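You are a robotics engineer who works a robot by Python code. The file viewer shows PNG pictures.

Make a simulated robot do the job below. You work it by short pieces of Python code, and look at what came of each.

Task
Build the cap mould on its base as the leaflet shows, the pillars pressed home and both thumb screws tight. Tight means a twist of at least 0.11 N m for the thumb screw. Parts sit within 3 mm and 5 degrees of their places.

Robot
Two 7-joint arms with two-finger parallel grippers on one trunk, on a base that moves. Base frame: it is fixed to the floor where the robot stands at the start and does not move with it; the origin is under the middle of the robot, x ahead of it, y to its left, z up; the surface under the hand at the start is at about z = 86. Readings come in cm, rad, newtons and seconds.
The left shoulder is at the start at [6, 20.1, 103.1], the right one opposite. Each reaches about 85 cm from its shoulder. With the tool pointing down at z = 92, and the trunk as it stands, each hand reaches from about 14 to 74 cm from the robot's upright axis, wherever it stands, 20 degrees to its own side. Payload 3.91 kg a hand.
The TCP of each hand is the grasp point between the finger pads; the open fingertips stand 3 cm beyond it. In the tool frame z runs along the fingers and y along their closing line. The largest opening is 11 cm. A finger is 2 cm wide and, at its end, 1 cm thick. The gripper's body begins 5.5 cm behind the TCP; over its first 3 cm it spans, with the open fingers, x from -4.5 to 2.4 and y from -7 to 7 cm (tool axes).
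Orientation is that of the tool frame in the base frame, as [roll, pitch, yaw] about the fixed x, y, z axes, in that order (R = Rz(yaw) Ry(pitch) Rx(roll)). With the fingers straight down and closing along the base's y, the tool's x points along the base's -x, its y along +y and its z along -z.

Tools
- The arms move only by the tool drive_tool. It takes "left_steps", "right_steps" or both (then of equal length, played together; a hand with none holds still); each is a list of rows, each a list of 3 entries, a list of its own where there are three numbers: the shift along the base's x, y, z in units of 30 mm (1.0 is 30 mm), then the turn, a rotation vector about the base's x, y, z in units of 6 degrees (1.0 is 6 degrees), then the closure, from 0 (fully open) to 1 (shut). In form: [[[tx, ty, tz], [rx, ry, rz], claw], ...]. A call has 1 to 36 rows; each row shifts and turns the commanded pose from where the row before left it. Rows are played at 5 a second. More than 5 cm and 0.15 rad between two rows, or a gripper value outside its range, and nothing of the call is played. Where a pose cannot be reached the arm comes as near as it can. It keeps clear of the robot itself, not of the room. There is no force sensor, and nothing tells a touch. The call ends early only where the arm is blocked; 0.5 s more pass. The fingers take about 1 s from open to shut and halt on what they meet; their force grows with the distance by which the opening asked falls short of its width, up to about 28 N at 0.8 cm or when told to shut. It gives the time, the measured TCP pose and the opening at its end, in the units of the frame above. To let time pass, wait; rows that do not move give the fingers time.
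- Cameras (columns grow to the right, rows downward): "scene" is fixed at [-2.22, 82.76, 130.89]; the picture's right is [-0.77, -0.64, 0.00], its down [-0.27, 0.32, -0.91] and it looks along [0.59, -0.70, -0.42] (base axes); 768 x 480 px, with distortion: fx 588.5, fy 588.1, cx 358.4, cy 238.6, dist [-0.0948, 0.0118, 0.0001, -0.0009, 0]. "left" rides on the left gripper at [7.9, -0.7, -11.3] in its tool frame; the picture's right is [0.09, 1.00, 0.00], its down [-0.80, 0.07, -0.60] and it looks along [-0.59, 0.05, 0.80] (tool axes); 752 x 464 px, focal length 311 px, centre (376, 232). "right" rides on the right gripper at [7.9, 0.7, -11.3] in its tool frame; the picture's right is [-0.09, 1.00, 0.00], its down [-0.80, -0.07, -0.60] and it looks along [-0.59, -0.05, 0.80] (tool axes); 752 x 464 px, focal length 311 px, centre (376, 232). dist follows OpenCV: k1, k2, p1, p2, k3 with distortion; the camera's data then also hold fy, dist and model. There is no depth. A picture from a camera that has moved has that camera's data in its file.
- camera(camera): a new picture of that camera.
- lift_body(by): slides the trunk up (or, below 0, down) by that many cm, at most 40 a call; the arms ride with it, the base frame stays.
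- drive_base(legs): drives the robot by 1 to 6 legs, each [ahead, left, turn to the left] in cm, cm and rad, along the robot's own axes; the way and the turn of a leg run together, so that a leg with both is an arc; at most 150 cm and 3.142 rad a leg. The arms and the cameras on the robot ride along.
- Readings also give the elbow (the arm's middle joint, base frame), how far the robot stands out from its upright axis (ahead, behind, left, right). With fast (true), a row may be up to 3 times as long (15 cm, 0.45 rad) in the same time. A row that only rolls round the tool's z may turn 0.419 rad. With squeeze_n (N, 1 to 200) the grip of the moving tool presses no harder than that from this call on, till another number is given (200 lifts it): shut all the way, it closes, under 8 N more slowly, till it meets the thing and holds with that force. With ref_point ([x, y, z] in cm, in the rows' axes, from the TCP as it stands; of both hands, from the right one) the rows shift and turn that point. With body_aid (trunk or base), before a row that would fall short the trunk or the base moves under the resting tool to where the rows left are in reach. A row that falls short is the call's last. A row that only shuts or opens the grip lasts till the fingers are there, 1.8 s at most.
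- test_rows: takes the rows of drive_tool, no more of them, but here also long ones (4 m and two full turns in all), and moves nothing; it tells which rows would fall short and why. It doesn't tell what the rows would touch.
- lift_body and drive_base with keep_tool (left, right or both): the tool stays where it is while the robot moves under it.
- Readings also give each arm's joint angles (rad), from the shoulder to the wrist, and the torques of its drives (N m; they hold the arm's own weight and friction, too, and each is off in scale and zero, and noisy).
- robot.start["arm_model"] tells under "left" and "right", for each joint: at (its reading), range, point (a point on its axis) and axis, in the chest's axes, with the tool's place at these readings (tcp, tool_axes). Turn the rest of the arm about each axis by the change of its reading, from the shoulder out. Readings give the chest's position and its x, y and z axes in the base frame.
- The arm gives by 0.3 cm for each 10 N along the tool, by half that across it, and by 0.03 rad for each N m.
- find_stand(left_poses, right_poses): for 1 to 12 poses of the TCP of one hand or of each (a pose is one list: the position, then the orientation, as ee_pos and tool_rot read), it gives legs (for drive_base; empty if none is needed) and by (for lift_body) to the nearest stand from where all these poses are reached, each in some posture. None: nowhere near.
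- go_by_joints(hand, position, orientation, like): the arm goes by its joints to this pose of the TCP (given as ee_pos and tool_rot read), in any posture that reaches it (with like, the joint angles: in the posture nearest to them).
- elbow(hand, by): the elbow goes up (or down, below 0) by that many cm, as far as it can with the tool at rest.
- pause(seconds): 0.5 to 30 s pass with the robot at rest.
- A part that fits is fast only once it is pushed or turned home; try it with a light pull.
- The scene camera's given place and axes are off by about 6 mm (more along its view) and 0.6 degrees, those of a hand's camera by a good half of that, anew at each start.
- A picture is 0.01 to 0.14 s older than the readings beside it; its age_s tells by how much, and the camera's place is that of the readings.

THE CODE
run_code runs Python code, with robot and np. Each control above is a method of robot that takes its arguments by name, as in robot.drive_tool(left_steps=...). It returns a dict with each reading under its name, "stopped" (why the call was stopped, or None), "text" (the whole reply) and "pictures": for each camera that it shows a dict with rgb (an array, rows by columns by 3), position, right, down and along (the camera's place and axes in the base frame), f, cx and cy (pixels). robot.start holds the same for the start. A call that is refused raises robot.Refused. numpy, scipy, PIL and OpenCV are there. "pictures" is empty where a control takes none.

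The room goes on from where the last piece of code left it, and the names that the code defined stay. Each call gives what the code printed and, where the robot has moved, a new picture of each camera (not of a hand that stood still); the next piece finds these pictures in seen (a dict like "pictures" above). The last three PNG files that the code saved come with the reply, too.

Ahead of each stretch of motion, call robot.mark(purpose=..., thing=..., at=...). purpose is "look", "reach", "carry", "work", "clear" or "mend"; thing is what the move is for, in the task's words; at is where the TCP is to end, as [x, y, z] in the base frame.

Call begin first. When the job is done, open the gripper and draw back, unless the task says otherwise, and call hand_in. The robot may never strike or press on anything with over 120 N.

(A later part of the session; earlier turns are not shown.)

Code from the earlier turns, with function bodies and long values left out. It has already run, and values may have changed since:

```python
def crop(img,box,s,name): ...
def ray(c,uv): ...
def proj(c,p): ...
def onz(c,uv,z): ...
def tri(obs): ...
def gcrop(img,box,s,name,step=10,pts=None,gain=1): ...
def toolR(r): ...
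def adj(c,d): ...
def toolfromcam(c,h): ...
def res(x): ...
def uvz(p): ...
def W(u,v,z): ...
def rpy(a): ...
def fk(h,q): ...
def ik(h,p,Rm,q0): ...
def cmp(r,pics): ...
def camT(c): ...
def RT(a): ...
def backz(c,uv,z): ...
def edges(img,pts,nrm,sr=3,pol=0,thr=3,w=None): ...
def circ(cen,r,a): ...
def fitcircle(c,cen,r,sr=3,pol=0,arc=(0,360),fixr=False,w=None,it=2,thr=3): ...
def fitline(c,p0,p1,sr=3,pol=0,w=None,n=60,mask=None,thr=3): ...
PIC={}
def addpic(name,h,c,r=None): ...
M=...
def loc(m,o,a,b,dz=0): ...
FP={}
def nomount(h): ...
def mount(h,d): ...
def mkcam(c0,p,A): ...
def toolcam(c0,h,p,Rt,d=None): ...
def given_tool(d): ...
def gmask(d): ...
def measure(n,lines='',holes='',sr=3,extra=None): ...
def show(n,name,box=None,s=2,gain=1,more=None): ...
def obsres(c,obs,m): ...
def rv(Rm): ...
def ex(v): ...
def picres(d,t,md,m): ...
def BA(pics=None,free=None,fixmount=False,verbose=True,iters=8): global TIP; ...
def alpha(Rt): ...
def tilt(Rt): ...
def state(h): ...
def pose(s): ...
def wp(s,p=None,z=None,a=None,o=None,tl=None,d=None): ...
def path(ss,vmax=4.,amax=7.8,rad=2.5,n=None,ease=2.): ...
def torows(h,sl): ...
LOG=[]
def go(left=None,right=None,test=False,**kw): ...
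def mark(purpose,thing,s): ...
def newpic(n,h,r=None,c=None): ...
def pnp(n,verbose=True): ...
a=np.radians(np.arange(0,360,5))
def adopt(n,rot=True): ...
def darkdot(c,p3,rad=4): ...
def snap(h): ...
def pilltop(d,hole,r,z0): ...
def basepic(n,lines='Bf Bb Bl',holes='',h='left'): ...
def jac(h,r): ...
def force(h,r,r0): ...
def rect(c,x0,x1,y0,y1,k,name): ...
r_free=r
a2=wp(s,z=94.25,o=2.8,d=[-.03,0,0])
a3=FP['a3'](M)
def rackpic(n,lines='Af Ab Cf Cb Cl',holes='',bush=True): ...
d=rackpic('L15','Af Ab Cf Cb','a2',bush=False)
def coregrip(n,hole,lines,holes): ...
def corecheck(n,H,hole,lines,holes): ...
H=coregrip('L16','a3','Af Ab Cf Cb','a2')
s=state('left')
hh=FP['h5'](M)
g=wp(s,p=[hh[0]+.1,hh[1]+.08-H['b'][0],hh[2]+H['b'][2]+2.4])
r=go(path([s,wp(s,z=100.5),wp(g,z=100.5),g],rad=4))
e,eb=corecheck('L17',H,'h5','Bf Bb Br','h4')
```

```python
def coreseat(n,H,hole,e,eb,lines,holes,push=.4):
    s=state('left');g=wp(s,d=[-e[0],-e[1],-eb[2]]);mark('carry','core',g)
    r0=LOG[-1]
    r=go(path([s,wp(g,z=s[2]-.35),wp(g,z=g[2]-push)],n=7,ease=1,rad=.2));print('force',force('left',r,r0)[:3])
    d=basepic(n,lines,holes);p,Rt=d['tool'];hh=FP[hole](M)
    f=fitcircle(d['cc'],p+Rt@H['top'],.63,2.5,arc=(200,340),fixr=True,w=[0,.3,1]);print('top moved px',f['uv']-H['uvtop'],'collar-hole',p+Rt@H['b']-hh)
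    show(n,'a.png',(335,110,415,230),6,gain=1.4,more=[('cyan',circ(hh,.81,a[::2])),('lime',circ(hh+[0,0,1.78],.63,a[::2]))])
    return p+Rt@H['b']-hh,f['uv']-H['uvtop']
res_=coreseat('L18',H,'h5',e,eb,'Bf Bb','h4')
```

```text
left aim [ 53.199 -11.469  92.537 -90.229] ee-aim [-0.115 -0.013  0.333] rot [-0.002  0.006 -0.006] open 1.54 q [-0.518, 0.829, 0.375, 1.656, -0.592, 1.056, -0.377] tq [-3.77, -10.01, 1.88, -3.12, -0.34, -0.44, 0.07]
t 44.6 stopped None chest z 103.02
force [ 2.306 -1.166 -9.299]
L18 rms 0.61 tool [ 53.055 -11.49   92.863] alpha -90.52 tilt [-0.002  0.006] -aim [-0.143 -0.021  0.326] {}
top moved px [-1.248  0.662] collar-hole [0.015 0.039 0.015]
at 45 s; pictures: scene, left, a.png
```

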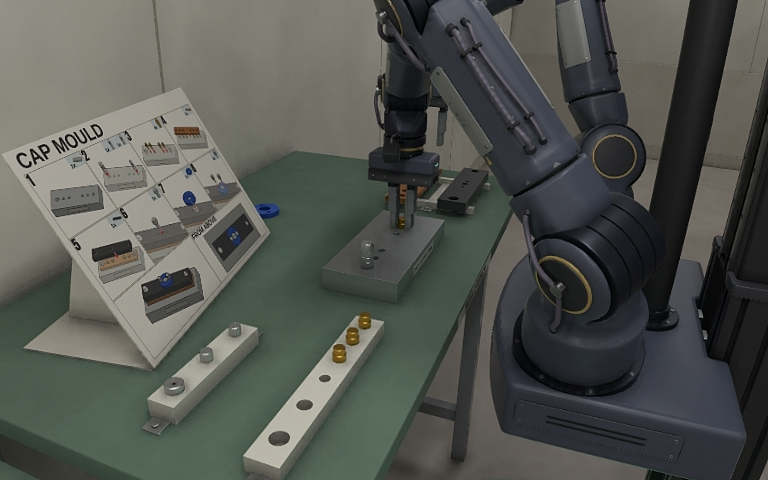

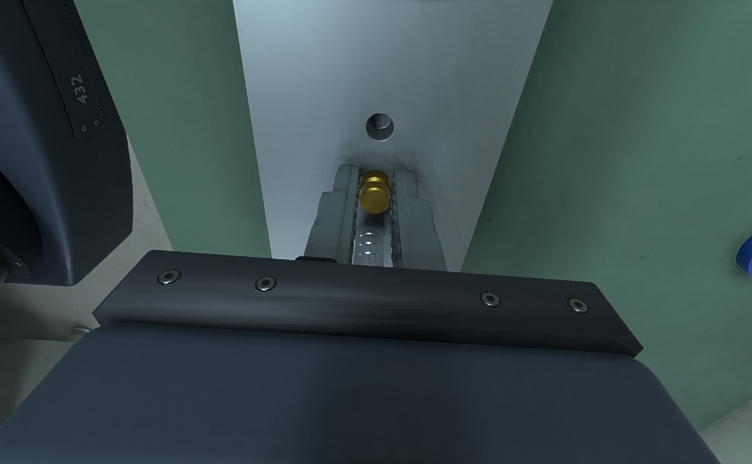

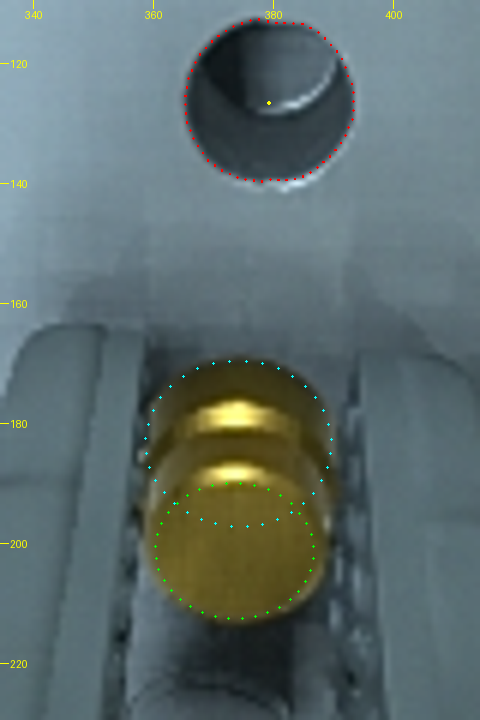

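```python
def release(thing,up,o=2.7):
    s=state('left');mark('clear',thing,wp(s,z=s[2]+5));go([wp(s,d=[0,0,up],o=o)])
def fetchcore(k,ah,alines,aholes,bh,off,zc=100.3):
    s=state('left');c0=FP[ah](M);g=wp(s,p=[c0[0]-.04,c0[1]-.02,91.35],o=2.7)
    mark('reach','core',g)
    go(path([s,wp(s,z=99.2),wp(g,z=98.3),g],rad=3))
    d=rackpic('C%da'%k,alines,aholes,bush=False);e=d['tool'][0]-c0;print('grasp offset',e)
    assert abs(e[0])<.15 and abs(e[1])<.3 and 3.1<e[2]<3.45
    H=coregrip('C%db'%k,ah,alines,aholes);print(H)
    s=state('left');hh=FP[bh](M);g=wp(s,p=[hh[0]+off[0],hh[1]+off[1]-H['b'][0],hh[2]+H['b'][2]+2.6])
    mark('carry','core',g)
    go(path([s,wp(s,z=zc),wp(g,z=zc),g],rad=3.5));return H
release('core',.35)
H=fetchcore(2,'a4','Af Ab Cf Cb Cr','a3','h4',(.14,.06))
e,eb=corecheck('C2c',H,'h4','Bf Bb','h3')
```

```text
left aim [ 53.199 -11.469  92.887 -90.229] ee-aim [ 0.146 -0.149  0.013] rot [ 0.002  0.001 -0.005] open 2.64 q [-0.522, 0.827, 0.374, 1.656, -0.593, 1.058, -0.375] tq [-5.19, -13.5, 3.33, -4.11, -0.04, -0.05, 0.06]
t 45.4 stopped None chest z 103.02
left aim [ 48.149  25.892  91.35  -90.229] ee-aim [-0.068  0.128 -0.07 ] rot [ 0.     0.001 -0.005] open 2.64 q [0.265, 0.145, 0.094, 2.225, -0.522, 0.78, -1.379] tq [-3.09, -7.38, 2.1, -3.42, -0.05, -0.02, 0.06]
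t 48.8 stopped None chest z 102.92
C2a rms 0.64 tool [48.013 25.96  91.272] alpha -90.60 tilt [-0.001  0.001] -aim [-0.136  0.067 -0.078] {}
grasp offset [-0.176  0.047  3.254]
Traceback (most recent call last):
  File "code35", line 15, in <module>
    H=fetchcore(2,'a4','Af Ab Cf Cb Cr','a3','h4',(.14,.06))
  File "code35", line 9, in fetchcore
    assert abs(e[0])<.15 and abs(e[1])<.3 and 3.1<e[2]<3.45
           ^^^^^^^^^^^^^^^^^^^^^^^^^^^^^^^^^^^^^^^^^^^^^^^^
AssertionError
at 49 s; pictures: scene, left
```

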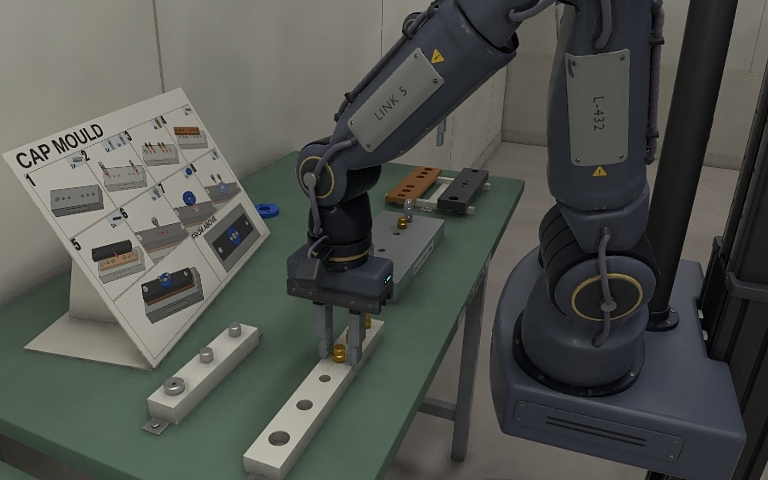

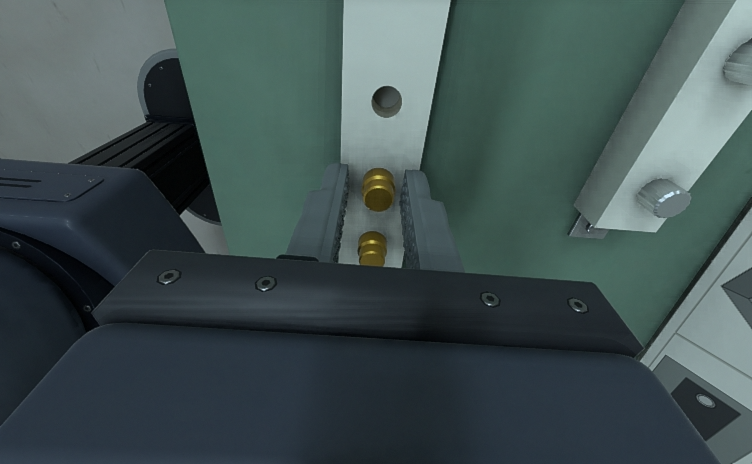

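```python
def coregrip(n,hole,lines,holes,e=(0,0)):
    s=state('left');r=go([wp(s,o=0,d=[-e[0]*(abs(e[0])>.05),0,0])]);assert 1.2<r['left_opening']<1.8
    d=rackpic(n,lines,holes,bush=False);c0=FP[hole](M)
    f=fitcircle(d['cc'],c0,.81,2.5,arc=(10,170),fixr=True,w=[0,.3,1]);g=fitcircle(d['cc'],c0+[0,0,1.78],.63,2.5,arc=(200,340),fixr=True,w=[0,.3,1])
    p,Rt=d['tool'];print('collar',f['cen']-c0,f['rms'],'top',g['cen']-c0,g['rms'])
    return dict(b=Rt.T@(f['cen']-p),ax=Rt.T@np.array([0,0,-1.]),top=Rt.T@(g['cen']-p),uvtop=g['uv'])
def carrycore(H,bh,off,zc=100.3):
    s=state('left');hh=FP[bh](M);g=wp(s,p=[hh[0]+off[0],hh[1]+off[1]-H['b'][0],hh[2]+H['b'][2]+2.6])
    mark('carry','core',g)
    go(path([s,wp(s,z=zc),wp(g,z=zc),g],rad=3.5))
def fetchcore(k,ah,alines,aholes,bh,off,zc=100.3,aoff=(.05,-.04),z0=99.2):
    s=state('left');c0=FP[ah](M);g=wp(s,p=[c0[0]+aoff[0],c0[1]+aoff[1],91.35],o=2.7)
    mark('reach','core',g)
    go(path([s,wp(s,z=z0),wp(g,z=min(z0,98.3)),g],rad=3))
    d=rackpic('C%da'%k,alines,aholes,bush=False);e=d['tool'][0]-c0;print('grasp offset',e)
    assert abs(e[0])<.35 and abs(e[1])<.3 and 3.1<e[2]<3.45
    H=coregrip('C%db'%k,ah,alines,aholes,e);print(H);carrycore(H,bh,off,zc);return H
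H=coregrip('C2b','a4','Af Ab Cf Cb Cr','a3',(-.15,0));print(H)
carrycore(H,'h4',(.14,.06))
e,eb=corecheck('C2c',H,'h4','Bf Bb','h3')
```

```text
left aim [ 48.299  25.892  91.35  -90.229] ee-aim [0.086 0.125 0.   ] rot [ 0.     0.001 -0.005] open 1.52 q [0.264, 0.15, 0.096, 2.217, -0.522, 0.785, -1.377] tq [-3.25, -6.72, 2.35, -3.05, 0.05, -0.14, 0.07]
t 49.6 stopped None chest z 102.93
C2b rms 0.81 tool [48.216 25.96  91.321] alpha -90.57 tilt [0.    0.002] -aim [-0.083  0.068 -0.029] {}
collar [0.014 0.007 0.   ] 0.1472158314312193 top [ 0.008 -0.033  1.78 ] 0.3655235230170141
{'b': array([-0.042, -0.007,  3.303]), 'ax': array([-0.   ,  0.002,  1.   ]), 'top': array([-0.081, -0.016,  1.523]), 'uvtop': array([374.194, 199.518])}
left aim [ 53.16   -8.561  95.517 -90.229] ee-aim [ 0.106 -0.05  -0.027] rot [ 0.     0.001 -0.005] open 1.52 q [-0.452, 0.731, 0.421, 1.707, -0.583, 1.103, -0.412] tq [-4.51, -12.03, 3.2, -4.42, -0.03, -0.08, 0.06]
t 52.9 stopped None chest z 103.17
C2c rms 0.70 tool [53.057 -8.601 95.479] alpha -90.54 tilt [0.    0.002] -aim [-0.103 -0.04  -0.038] {}
top moved px [0.053 1.987]
collar-hole [0.022 0.021 2.562] tip-hole [0.021 0.022 1.162]
at 53 s; pictures: scene, left, a.png
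```

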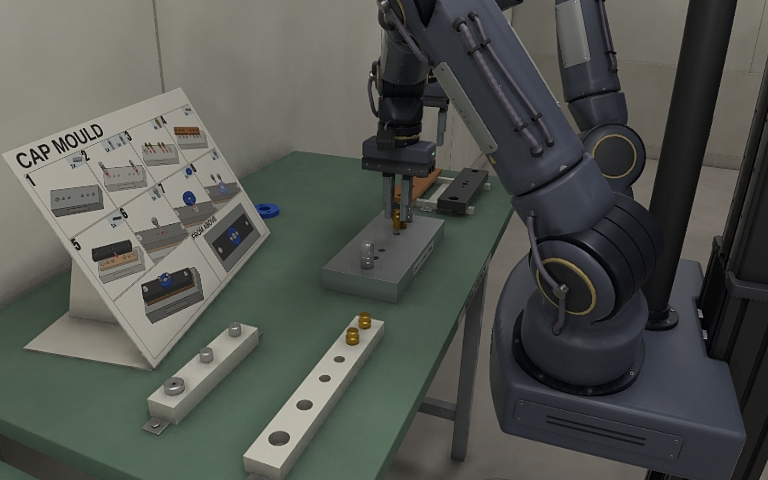

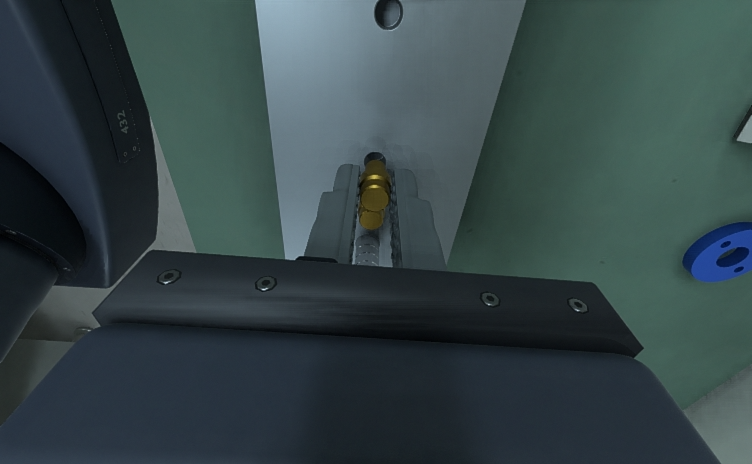

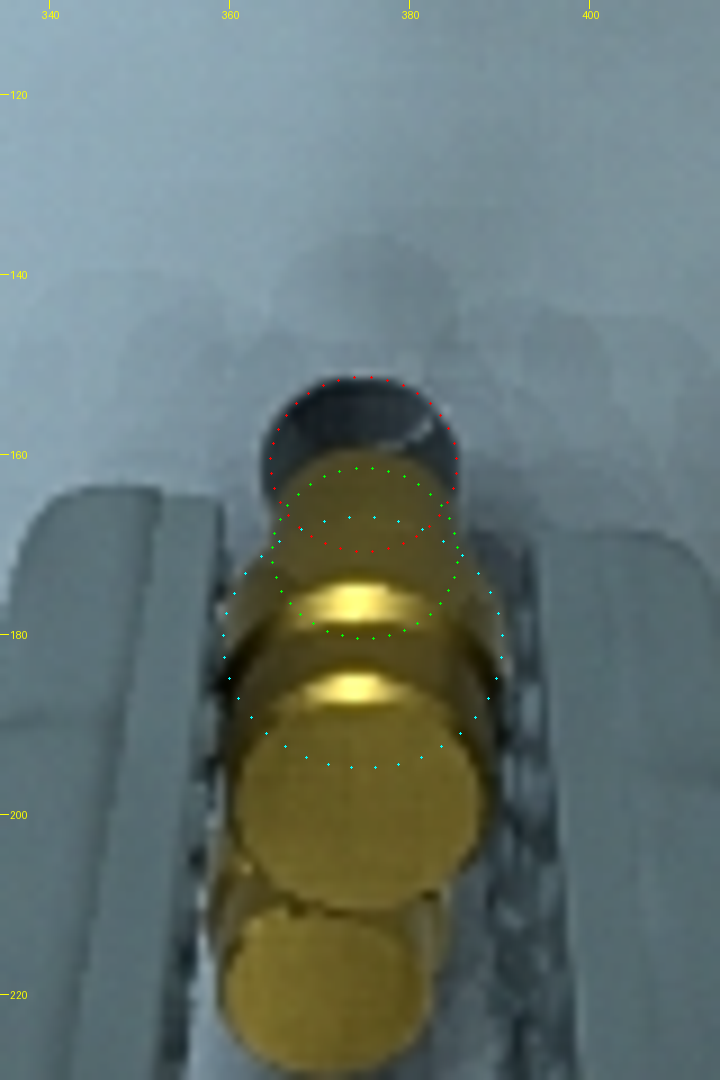

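```python
eb_,mv=coreseat('C2d',H,'h4',e+[.015,0,0],eb,'Bf Bb','h3')
assert abs(eb_[2])<.1 and abs(mv[1])<3
release('core',.35)
H=fetchcore(3,'a5','Af Ab Cf Cb Cr','a4','h3',(.10,.04))
e,eb=corecheck('C3c',H,'h3','Bf Bb','h2')
```

```text
left aim [ 53.124  -8.582  92.555 -90.229] ee-aim [-0.048  0.001  0.425] rot [ 0.002 -0.001 -0.005] open 1.52 q [-0.454, 0.771, 0.394, 1.735, -0.616, 1.037, -0.387] tq [-4.49, -8.78, 2.72, -2.48, 0.23, -0.41, -0.01]
t 54.4 stopped None chest z 103.19
force [-0.878 -2.035 -8.52 ]
C2d rms 0.62 tool [53.005 -8.636 92.955] alpha -90.54 tilt [0.003 0.001] -aim [-0.119 -0.053  0.4  ] {}
top moved px [ 0.027 -1.666] collar-hole [-0.024 -0.005  0.038]
left aim [ 53.124  -8.582  92.905 -90.229] ee-aim [-0.094 -0.142  0.015] rot [ 0.004  0.001 -0.005] open 2.74 q [-0.456, 0.773, 0.394, 1.735, -0.616, 1.037, -0.387] tq [-4.53, -12.2, 3.33, -3.9, -0.01, -0.06, 0.06]
t 55.1 stopped None chest z 103.15
left aim [ 48.223  21.872  91.35  -90.229] ee-aim [-0.162  0.176  0.04 ] rot [ 0.002  0.001 -0.005] open 2.74 q [0.213, 0.176, 0.194, 2.255, -0.559, 0.787, -1.192] tq [-3.3, -7.62, 2.24, -3.19, -0.04, 0.0, 0.05]
t 58.1 stopped None chest z 103.12
C3a Cb none
C3a Cb none
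C3a rms 0.71 tool [48.049 21.946 91.299] alpha -90.63 tilt [0.001 0.001] -aim [-0.174  0.074 -0.051] {}
grasp offset [-0.124  0.034  3.281]
left aim [ 48.347  21.872  91.35  -90.229] ee-aim [-0.103  0.191 -0.02 ] rot [ 0.002  0.001 -0.005] open 1.54 q [0.211, 0.18, 0.194, 2.246, -0.559, 0.792, -1.192] tq [-3.09, -6.63, 2.46, -3.32, 0.03, -0.17, 0.05]
t 58.9 stopped None chest z 103.12
C3b Cb none
C3b Cb none
C3b rms 0.80 tool [48.256 21.951 91.378] alpha -90.62 tilt [0.001 0.001] -aim [-0.091  0.079  0.028] {}
collar [0.049 0.02  0.   ] 0.13630392162276186 top [ 0.061 -0.026  1.78 ] 0.1693292965481211
{'b': array([-0.024, -0.03 ,  3.36 ]), 'ax': array([-0.001,  0.001,  1.   ]), 'top': array([-0.067, -0.019,  1.58 ]), 'uvtop': array([374.172, 198.639])}
left aim [ 53.149  -1.414  95.574 -90.229] ee-aim [-0.142 -0.06  -0.064] rot [ 0.002 -0.002 -0.005] open 1.54 q [-0.295, 0.585, 0.435, 1.866, -0.586, 1.061, -0.517] tq [-4.28, -10.81, 3.26, -4.33, 0.0, -0.01, -0.02]
t 61.5 stopped None chest z 103.07
C3c rms 0.59 tool [52.888 -1.516 95.56 ] alpha -90.49 tilt [ 0.002 -0.   ] -aim [-0.261 -0.102 -0.014] {}
top moved px [-0.079  0.378]
collar-hole [-0.19  -0.056  2.586] tip-hole [-0.188 -0.055  1.186]
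at 62 s; pictures: scene, left, a.png
```

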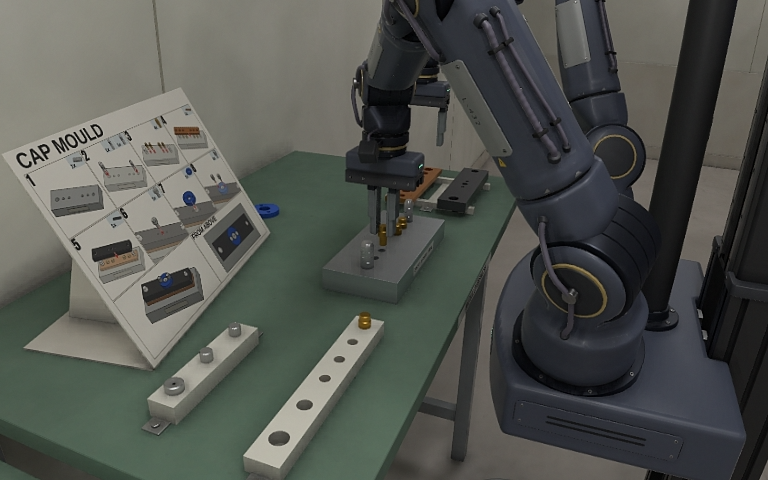

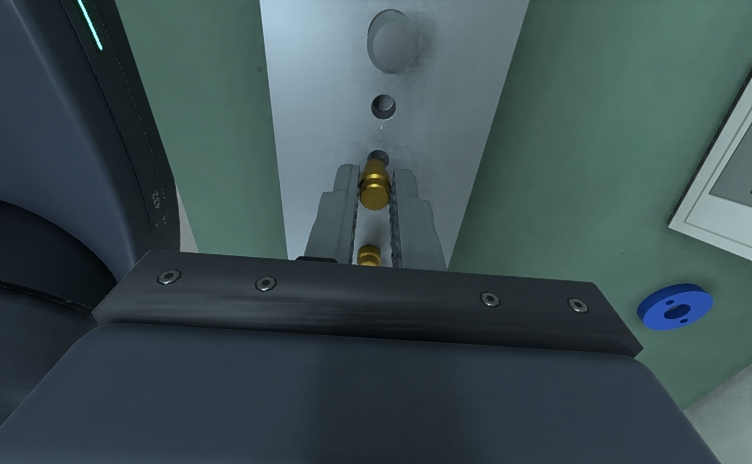

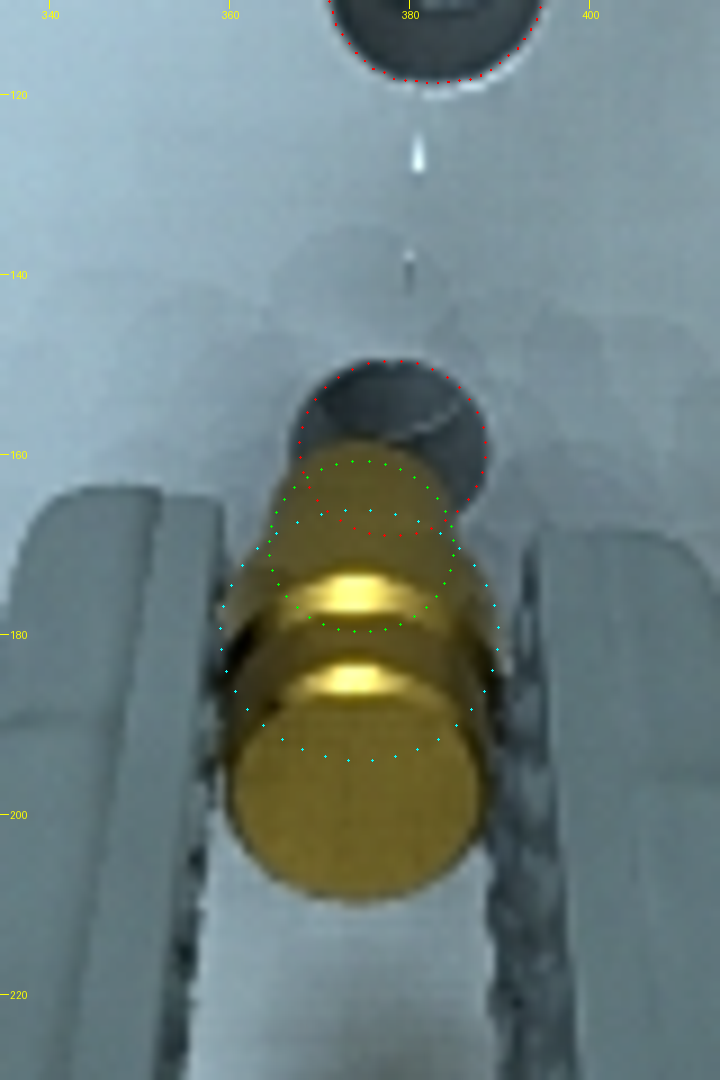

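```python
eb_,mv=coreseat('C3d',H,'h3',e*[.85,.9,1],eb,'Bf Bb','h2')
assert abs(eb_[2])<.1 and abs(mv[1])<3
release('core',.35)
H=fetchcore(4,'a6','Af Ab Ar','a5 a4','h2',(.2,.08),aoff=(.13,-.07))
e,eb=corecheck('C4c',H,'h2','Bf Bb Bl','')
```

```text
left aim [ 53.309  -1.364  92.588 -90.229] ee-aim [-0.101 -0.037  0.502] rot [ 0.002  0.001 -0.005] open 1.54 q [-0.29, 0.634, 0.407, 1.888, -0.625, 0.993, -0.496] tq [-2.86, -6.75, 1.35, -2.5, -0.47, -0.51, 0.03]
t 63.2 stopped None chest z 103.03
force [  3.193  -1.045 -13.586]
C3d rms 0.59 tool [53.09  -1.411 93.029] alpha -90.48 tilt [0.002 0.002] -aim [-0.219 -0.047  0.441] {}
top moved px [0.139 0.592] collar-hole [0.003 0.049 0.055]
left aim [ 53.309  -1.364  92.938 -90.229] ee-aim [-0.189 -0.051  0.092] rot [ 0.004  0.002 -0.005] open 2.75 q [-0.291, 0.634, 0.405, 1.888, -0.625, 0.993, -0.497] tq [-4.74, -11.57, 3.34, -3.68, 0.03, -0.05, 0.06]
t 64.0 stopped None chest z 103.07
left aim [ 48.288  17.842  91.35  -90.229] ee-aim [-0.299  0.103  0.12 ] rot [ 0.002  0.002 -0.005] open 2.75 q [0.148, 0.223, 0.286, 2.262, -0.586, 0.806, -1.011] tq [-3.39, -7.52, 2.53, -3.39, 0.11, 0.06, 0.07]
t 66.5 stopped None chest z 103.08
C4a rms 0.39 tool [48.08  17.921 91.458] alpha -90.48 tilt [0.003 0.003] -aim [-0.207  0.078  0.108] {}
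grasp offset [-0.077  0.008  3.44 ]
left aim [ 48.365  17.842  91.35  -90.229] ee-aim [-0.123  0.074  0.01 ] rot [ 0.003  0.003 -0.006] open 1.56 q [0.147, 0.229, 0.286, 2.257, -0.586, 0.808, -1.009] tq [-3.23, -7.18, 2.4, -3.57, 0.04, 0.04, 0.03]
t 67.2 stopped None chest z 103.08
C4b a4 none
C4b rms 0.56 tool [48.246 17.866 91.413] alpha -90.55 tilt [0.003 0.003] -aim [-0.119  0.024  0.063] {}
collar [ 0.077 -0.011  0.   ] 0.14048653263874208 top [ 0.068 -0.087  1.78 ] 0.22164561162518298
{'b': array([ 0.026, -0.003,  3.395]), 'ax': array([-0.003,  0.003,  1.   ]), 'top': array([-0.046, -0.015,  1.615]), 'uvtop': array([374.292, 197.889])}
left aim [ 53.26    1.572  95.61  -90.229] ee-aim [-0.064 -0.02  -0.01 ] rot [ 0.001  0.003 -0.006] open 1.56 q [-0.229, 0.527, 0.426, 1.908, -0.574, 1.051, -0.592] tq [-3.77, -10.13, 3.22, -4.26, -0.05, -0.05, 0.08]
t 69.7 stopped None chest z 103.08
C4c rms 0.40 tool [53.128  1.569 95.656] alpha -90.55 tilt [0.002 0.004] -aim [-0.132 -0.003  0.046] {}
top moved px [0.094 1.356]
collar-hole [0.052 0.085 2.646] tip-hole [0.051 0.084 1.246]
at 70 s; pictures: scene, left, a.png
```

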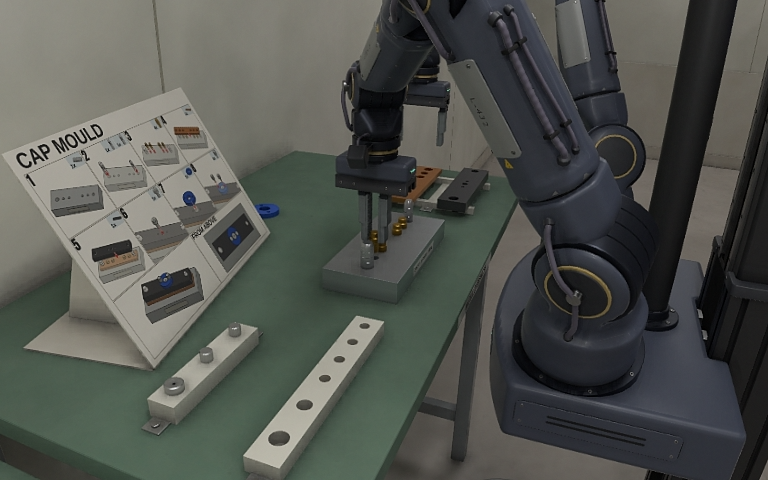

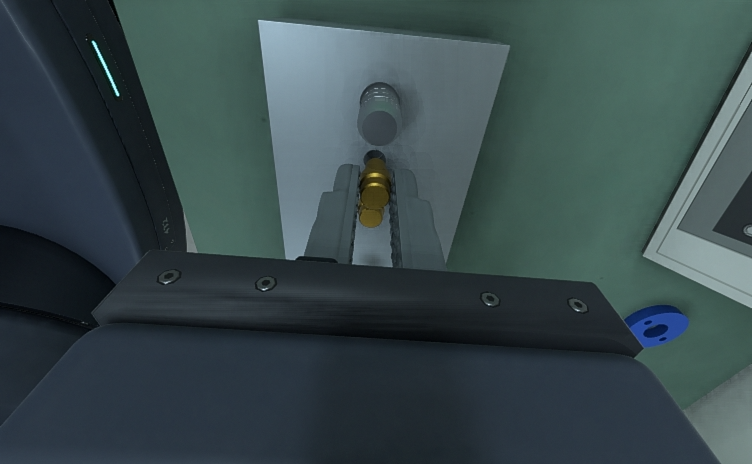

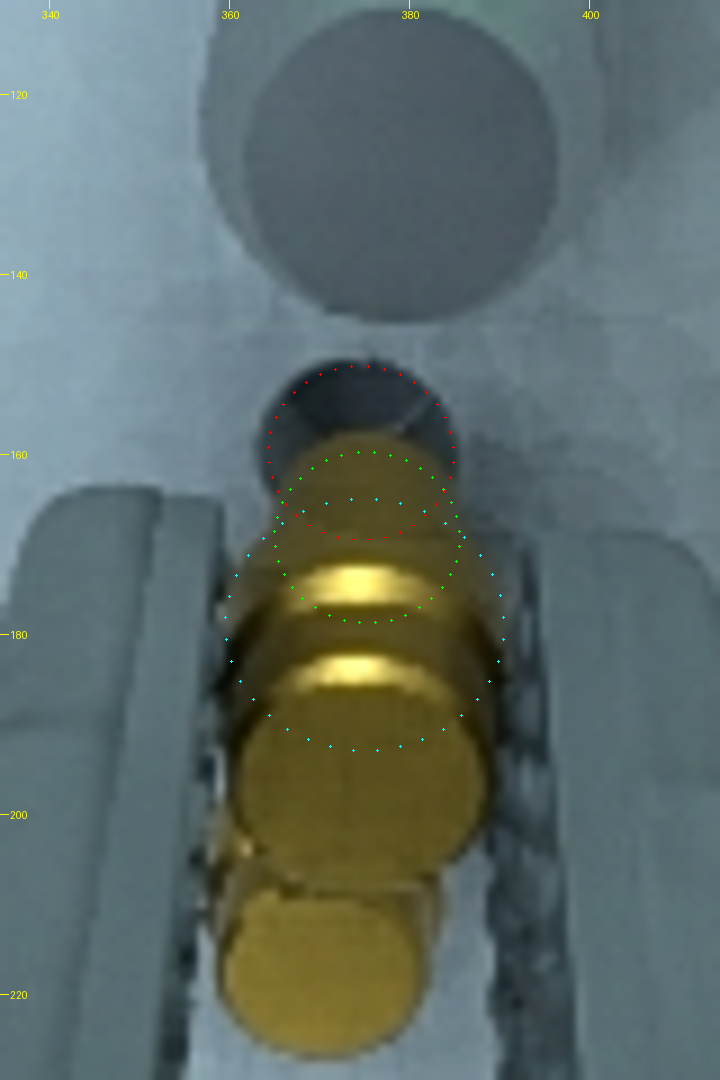

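```python
eb_,mv=coreseat('C4d',H,'h2',e*[1,.7,1],eb,'Bf Bb Bl','')
assert abs(eb_[2])<.1 and abs(mv[1])<3
release('core',.35)
adopt('R2',rot=False)
sL=state('left');gL=wp(sL,p=[M['bu']+.03,M['bv'],95.0],o=3.6)
sR=state('right');gR=wp(sR,p=[M['Ou'],M['Ov'],90.62],o=7.4)
pl=path([sL,wp(sL,z=99.5),wp(gL,z=99),gL],rad=3);pr=path([sR,wp(gR,z=94),gR],n=9)
mark('reach','orange plate',gR)
r=go(pl,[sR]*(len(pl)-len(pr))+pr)
d=basepic('R3','Of Ob Kf','o2 o3 o4 k0 k3 k4',h='right');print({k:round(f['r'],3) for k,f in PIC['R2']['obs'].items() if 'r' in f})
show('R3','b.png',(60,0,560,300),3,gain=1.4)
```

```text
left aim [ 53.209   1.513  92.563 -90.229] ee-aim [-0.118  0.073  0.307] rot [ 0.002 -0.001 -0.004] open 1.56 q [-0.232, 0.574, 0.396, 1.944, -0.621, 0.97, -0.555] tq [-3.87, -6.7, 2.16, -2.13, 0.13, -0.27, 0.08]
t 71.2 stopped None chest z 103.11
force [-0.534 -1.634 -9.778]
C4d rms 0.48 tool [53.012  1.53  92.98 ] alpha -90.54 tilt [ 0.003 -0.   ] -aim [-0.197  0.016  0.417] {}
top moved px [-0.817 -1.654] collar-hole [-0.05   0.047 -0.029]
left aim [ 53.209   1.513  92.913 -90.229] ee-aim [-0.224  0.002  0.067] rot [ 0.004  0.002 -0.004] open 2.73 q [-0.232, 0.574, 0.396, 1.946, -0.621, 0.97, -0.553] tq [-4.27, -10.55, 3.16, -3.72, 0.04, -0.02, 0.04]
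t 72.0 stopped None chest z 103.07
left aim [ 62.287  38.853  95.    -90.229] ee-aim [-0.116 -0.045 -0.09 ] rot [-0.005 -0.003 -0.007] open 3.52 q [0.534, 0.442, 0.232, 1.524, -0.476, 1.112, -1.717] tq [-4.67, -13.31, 3.0, -4.53, -0.04, 0.02, 0.08]
right aim [ 59.393 -40.071  90.62  -90.229] ee-aim [0.113 0.03  0.13 ] rot [-0.002  0.004  0.002] open 7.41 q [-0.117, 0.49, -0.625, 1.731, -0.054, 0.853, 1.18] tq [-4.29, -11.33, 0.09, -5.34, 0.03, -0.02, -0.01]
t 76.0 stopped None chest z 103.2
R3 rms 0.54 tool [ 59.377 -40.014  90.684] alpha -90.09 tilt [-0.001  0.004] -aim [-0.016  0.057  0.064] {}
{'o2': np.float64(0.862), 'o3': np.float64(0.869), 'o4': np.float64(0.86), 'o5': np.float64(0.861), 'o6': np.float64(0.983), 'k0': np.float64(0.581), 'k3': np.float64(0.287), 'k4': np.float64(0.276)}
at 76 s; pictures: scene, right, left, a.png, b.png
```

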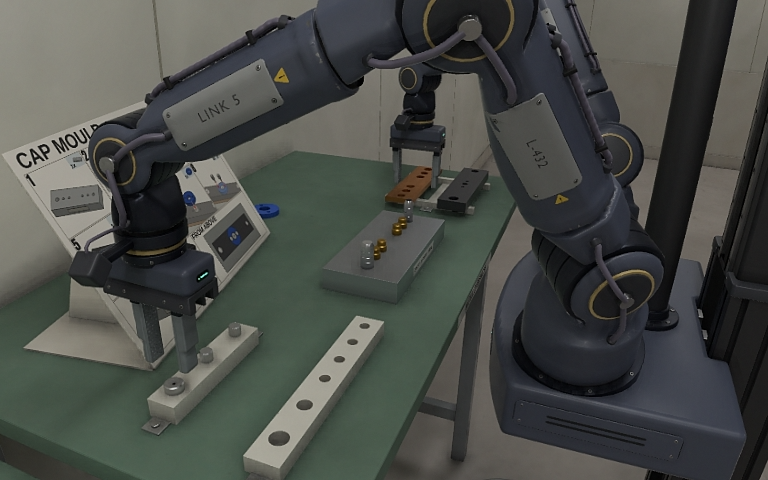

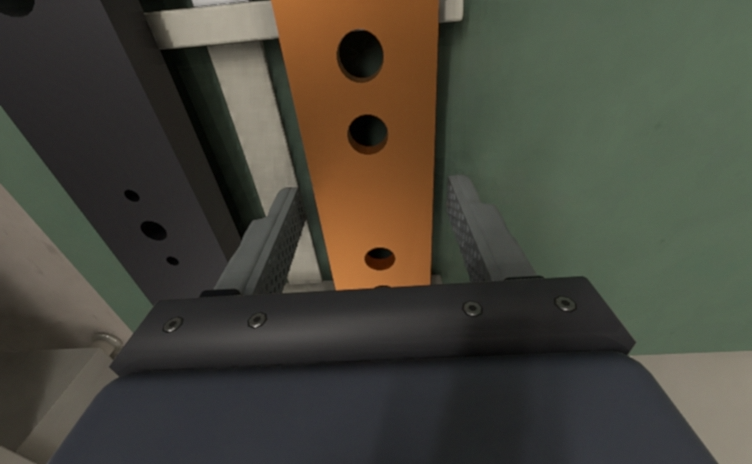

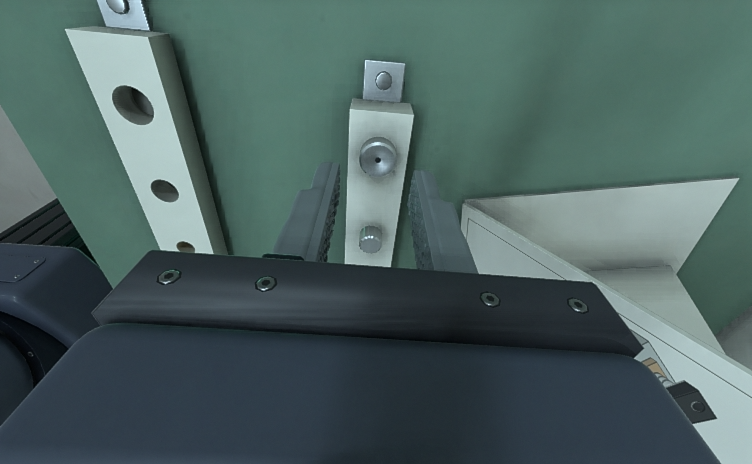

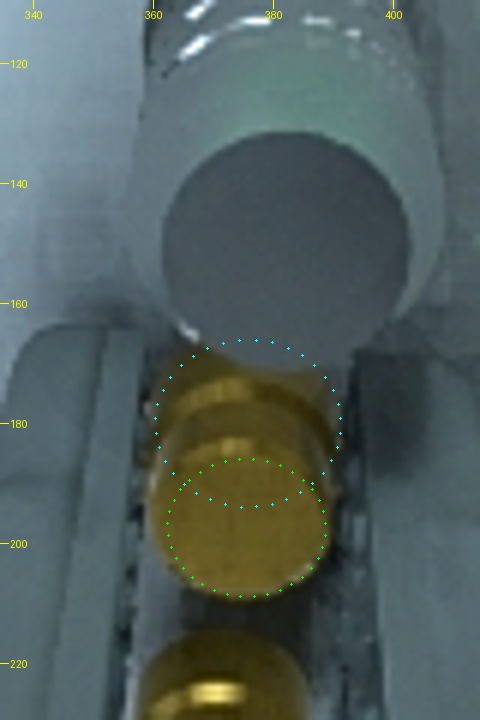

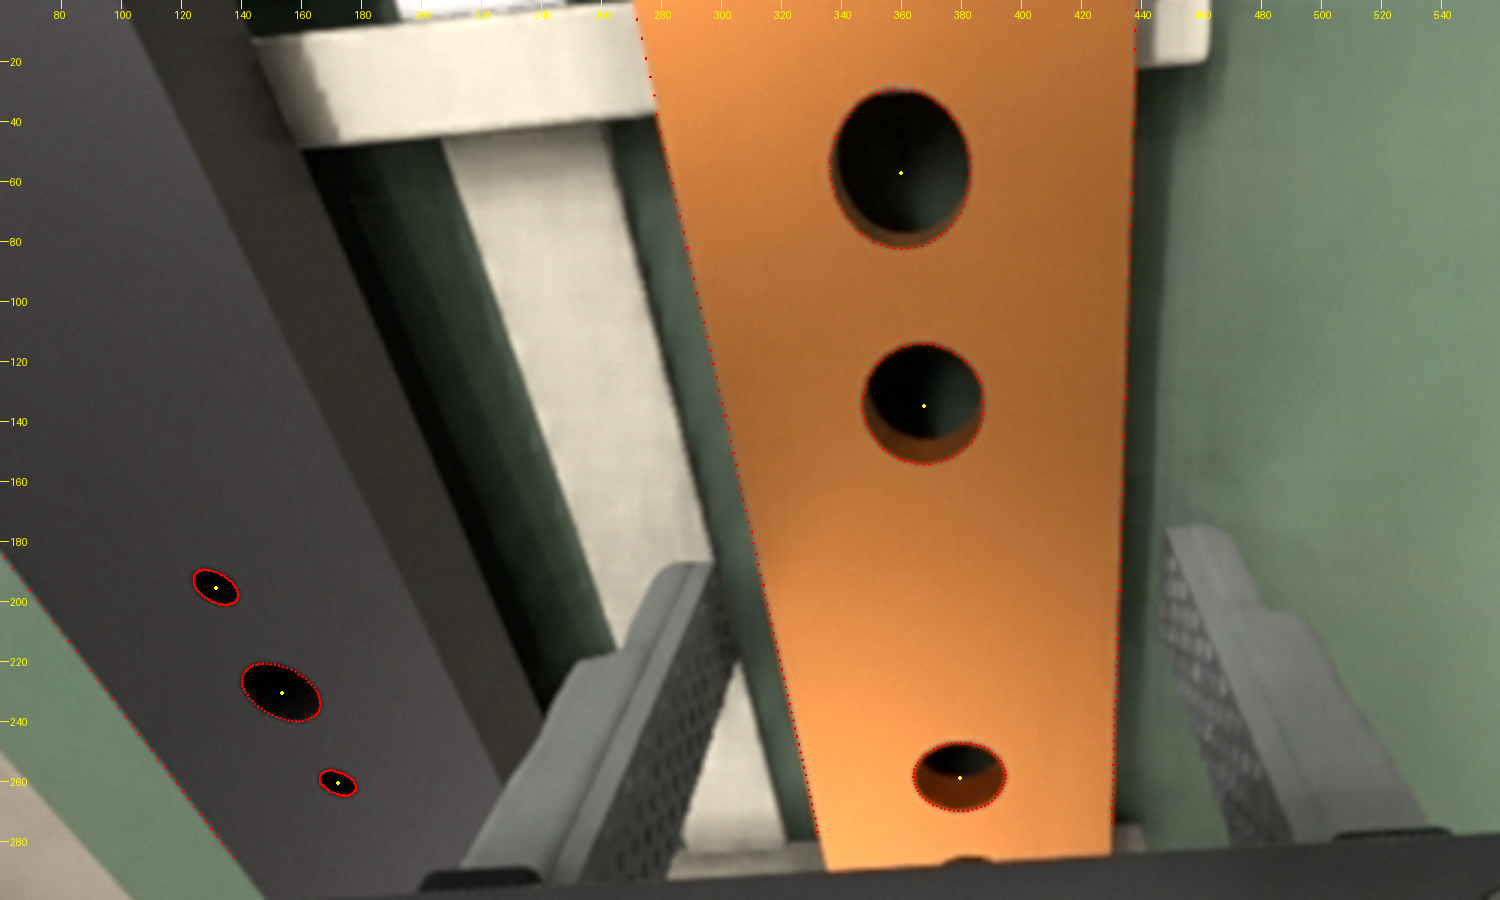

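```python
gcrop(PIC['C3c']['c']['rgb'],(630,275,722,340),14,'a.png',gain=1.6)
gcrop(PIC['C2c']['c']['rgb'],(672,212,752,290),14,'b.png',gain=1.6)
gcrop(PIC['L1']['c']['rgb'],(22,230,85,278),18,'c.png',gain=1.6)
```

```text
at 76 s; pictures: a.png, b.png, c.png
```

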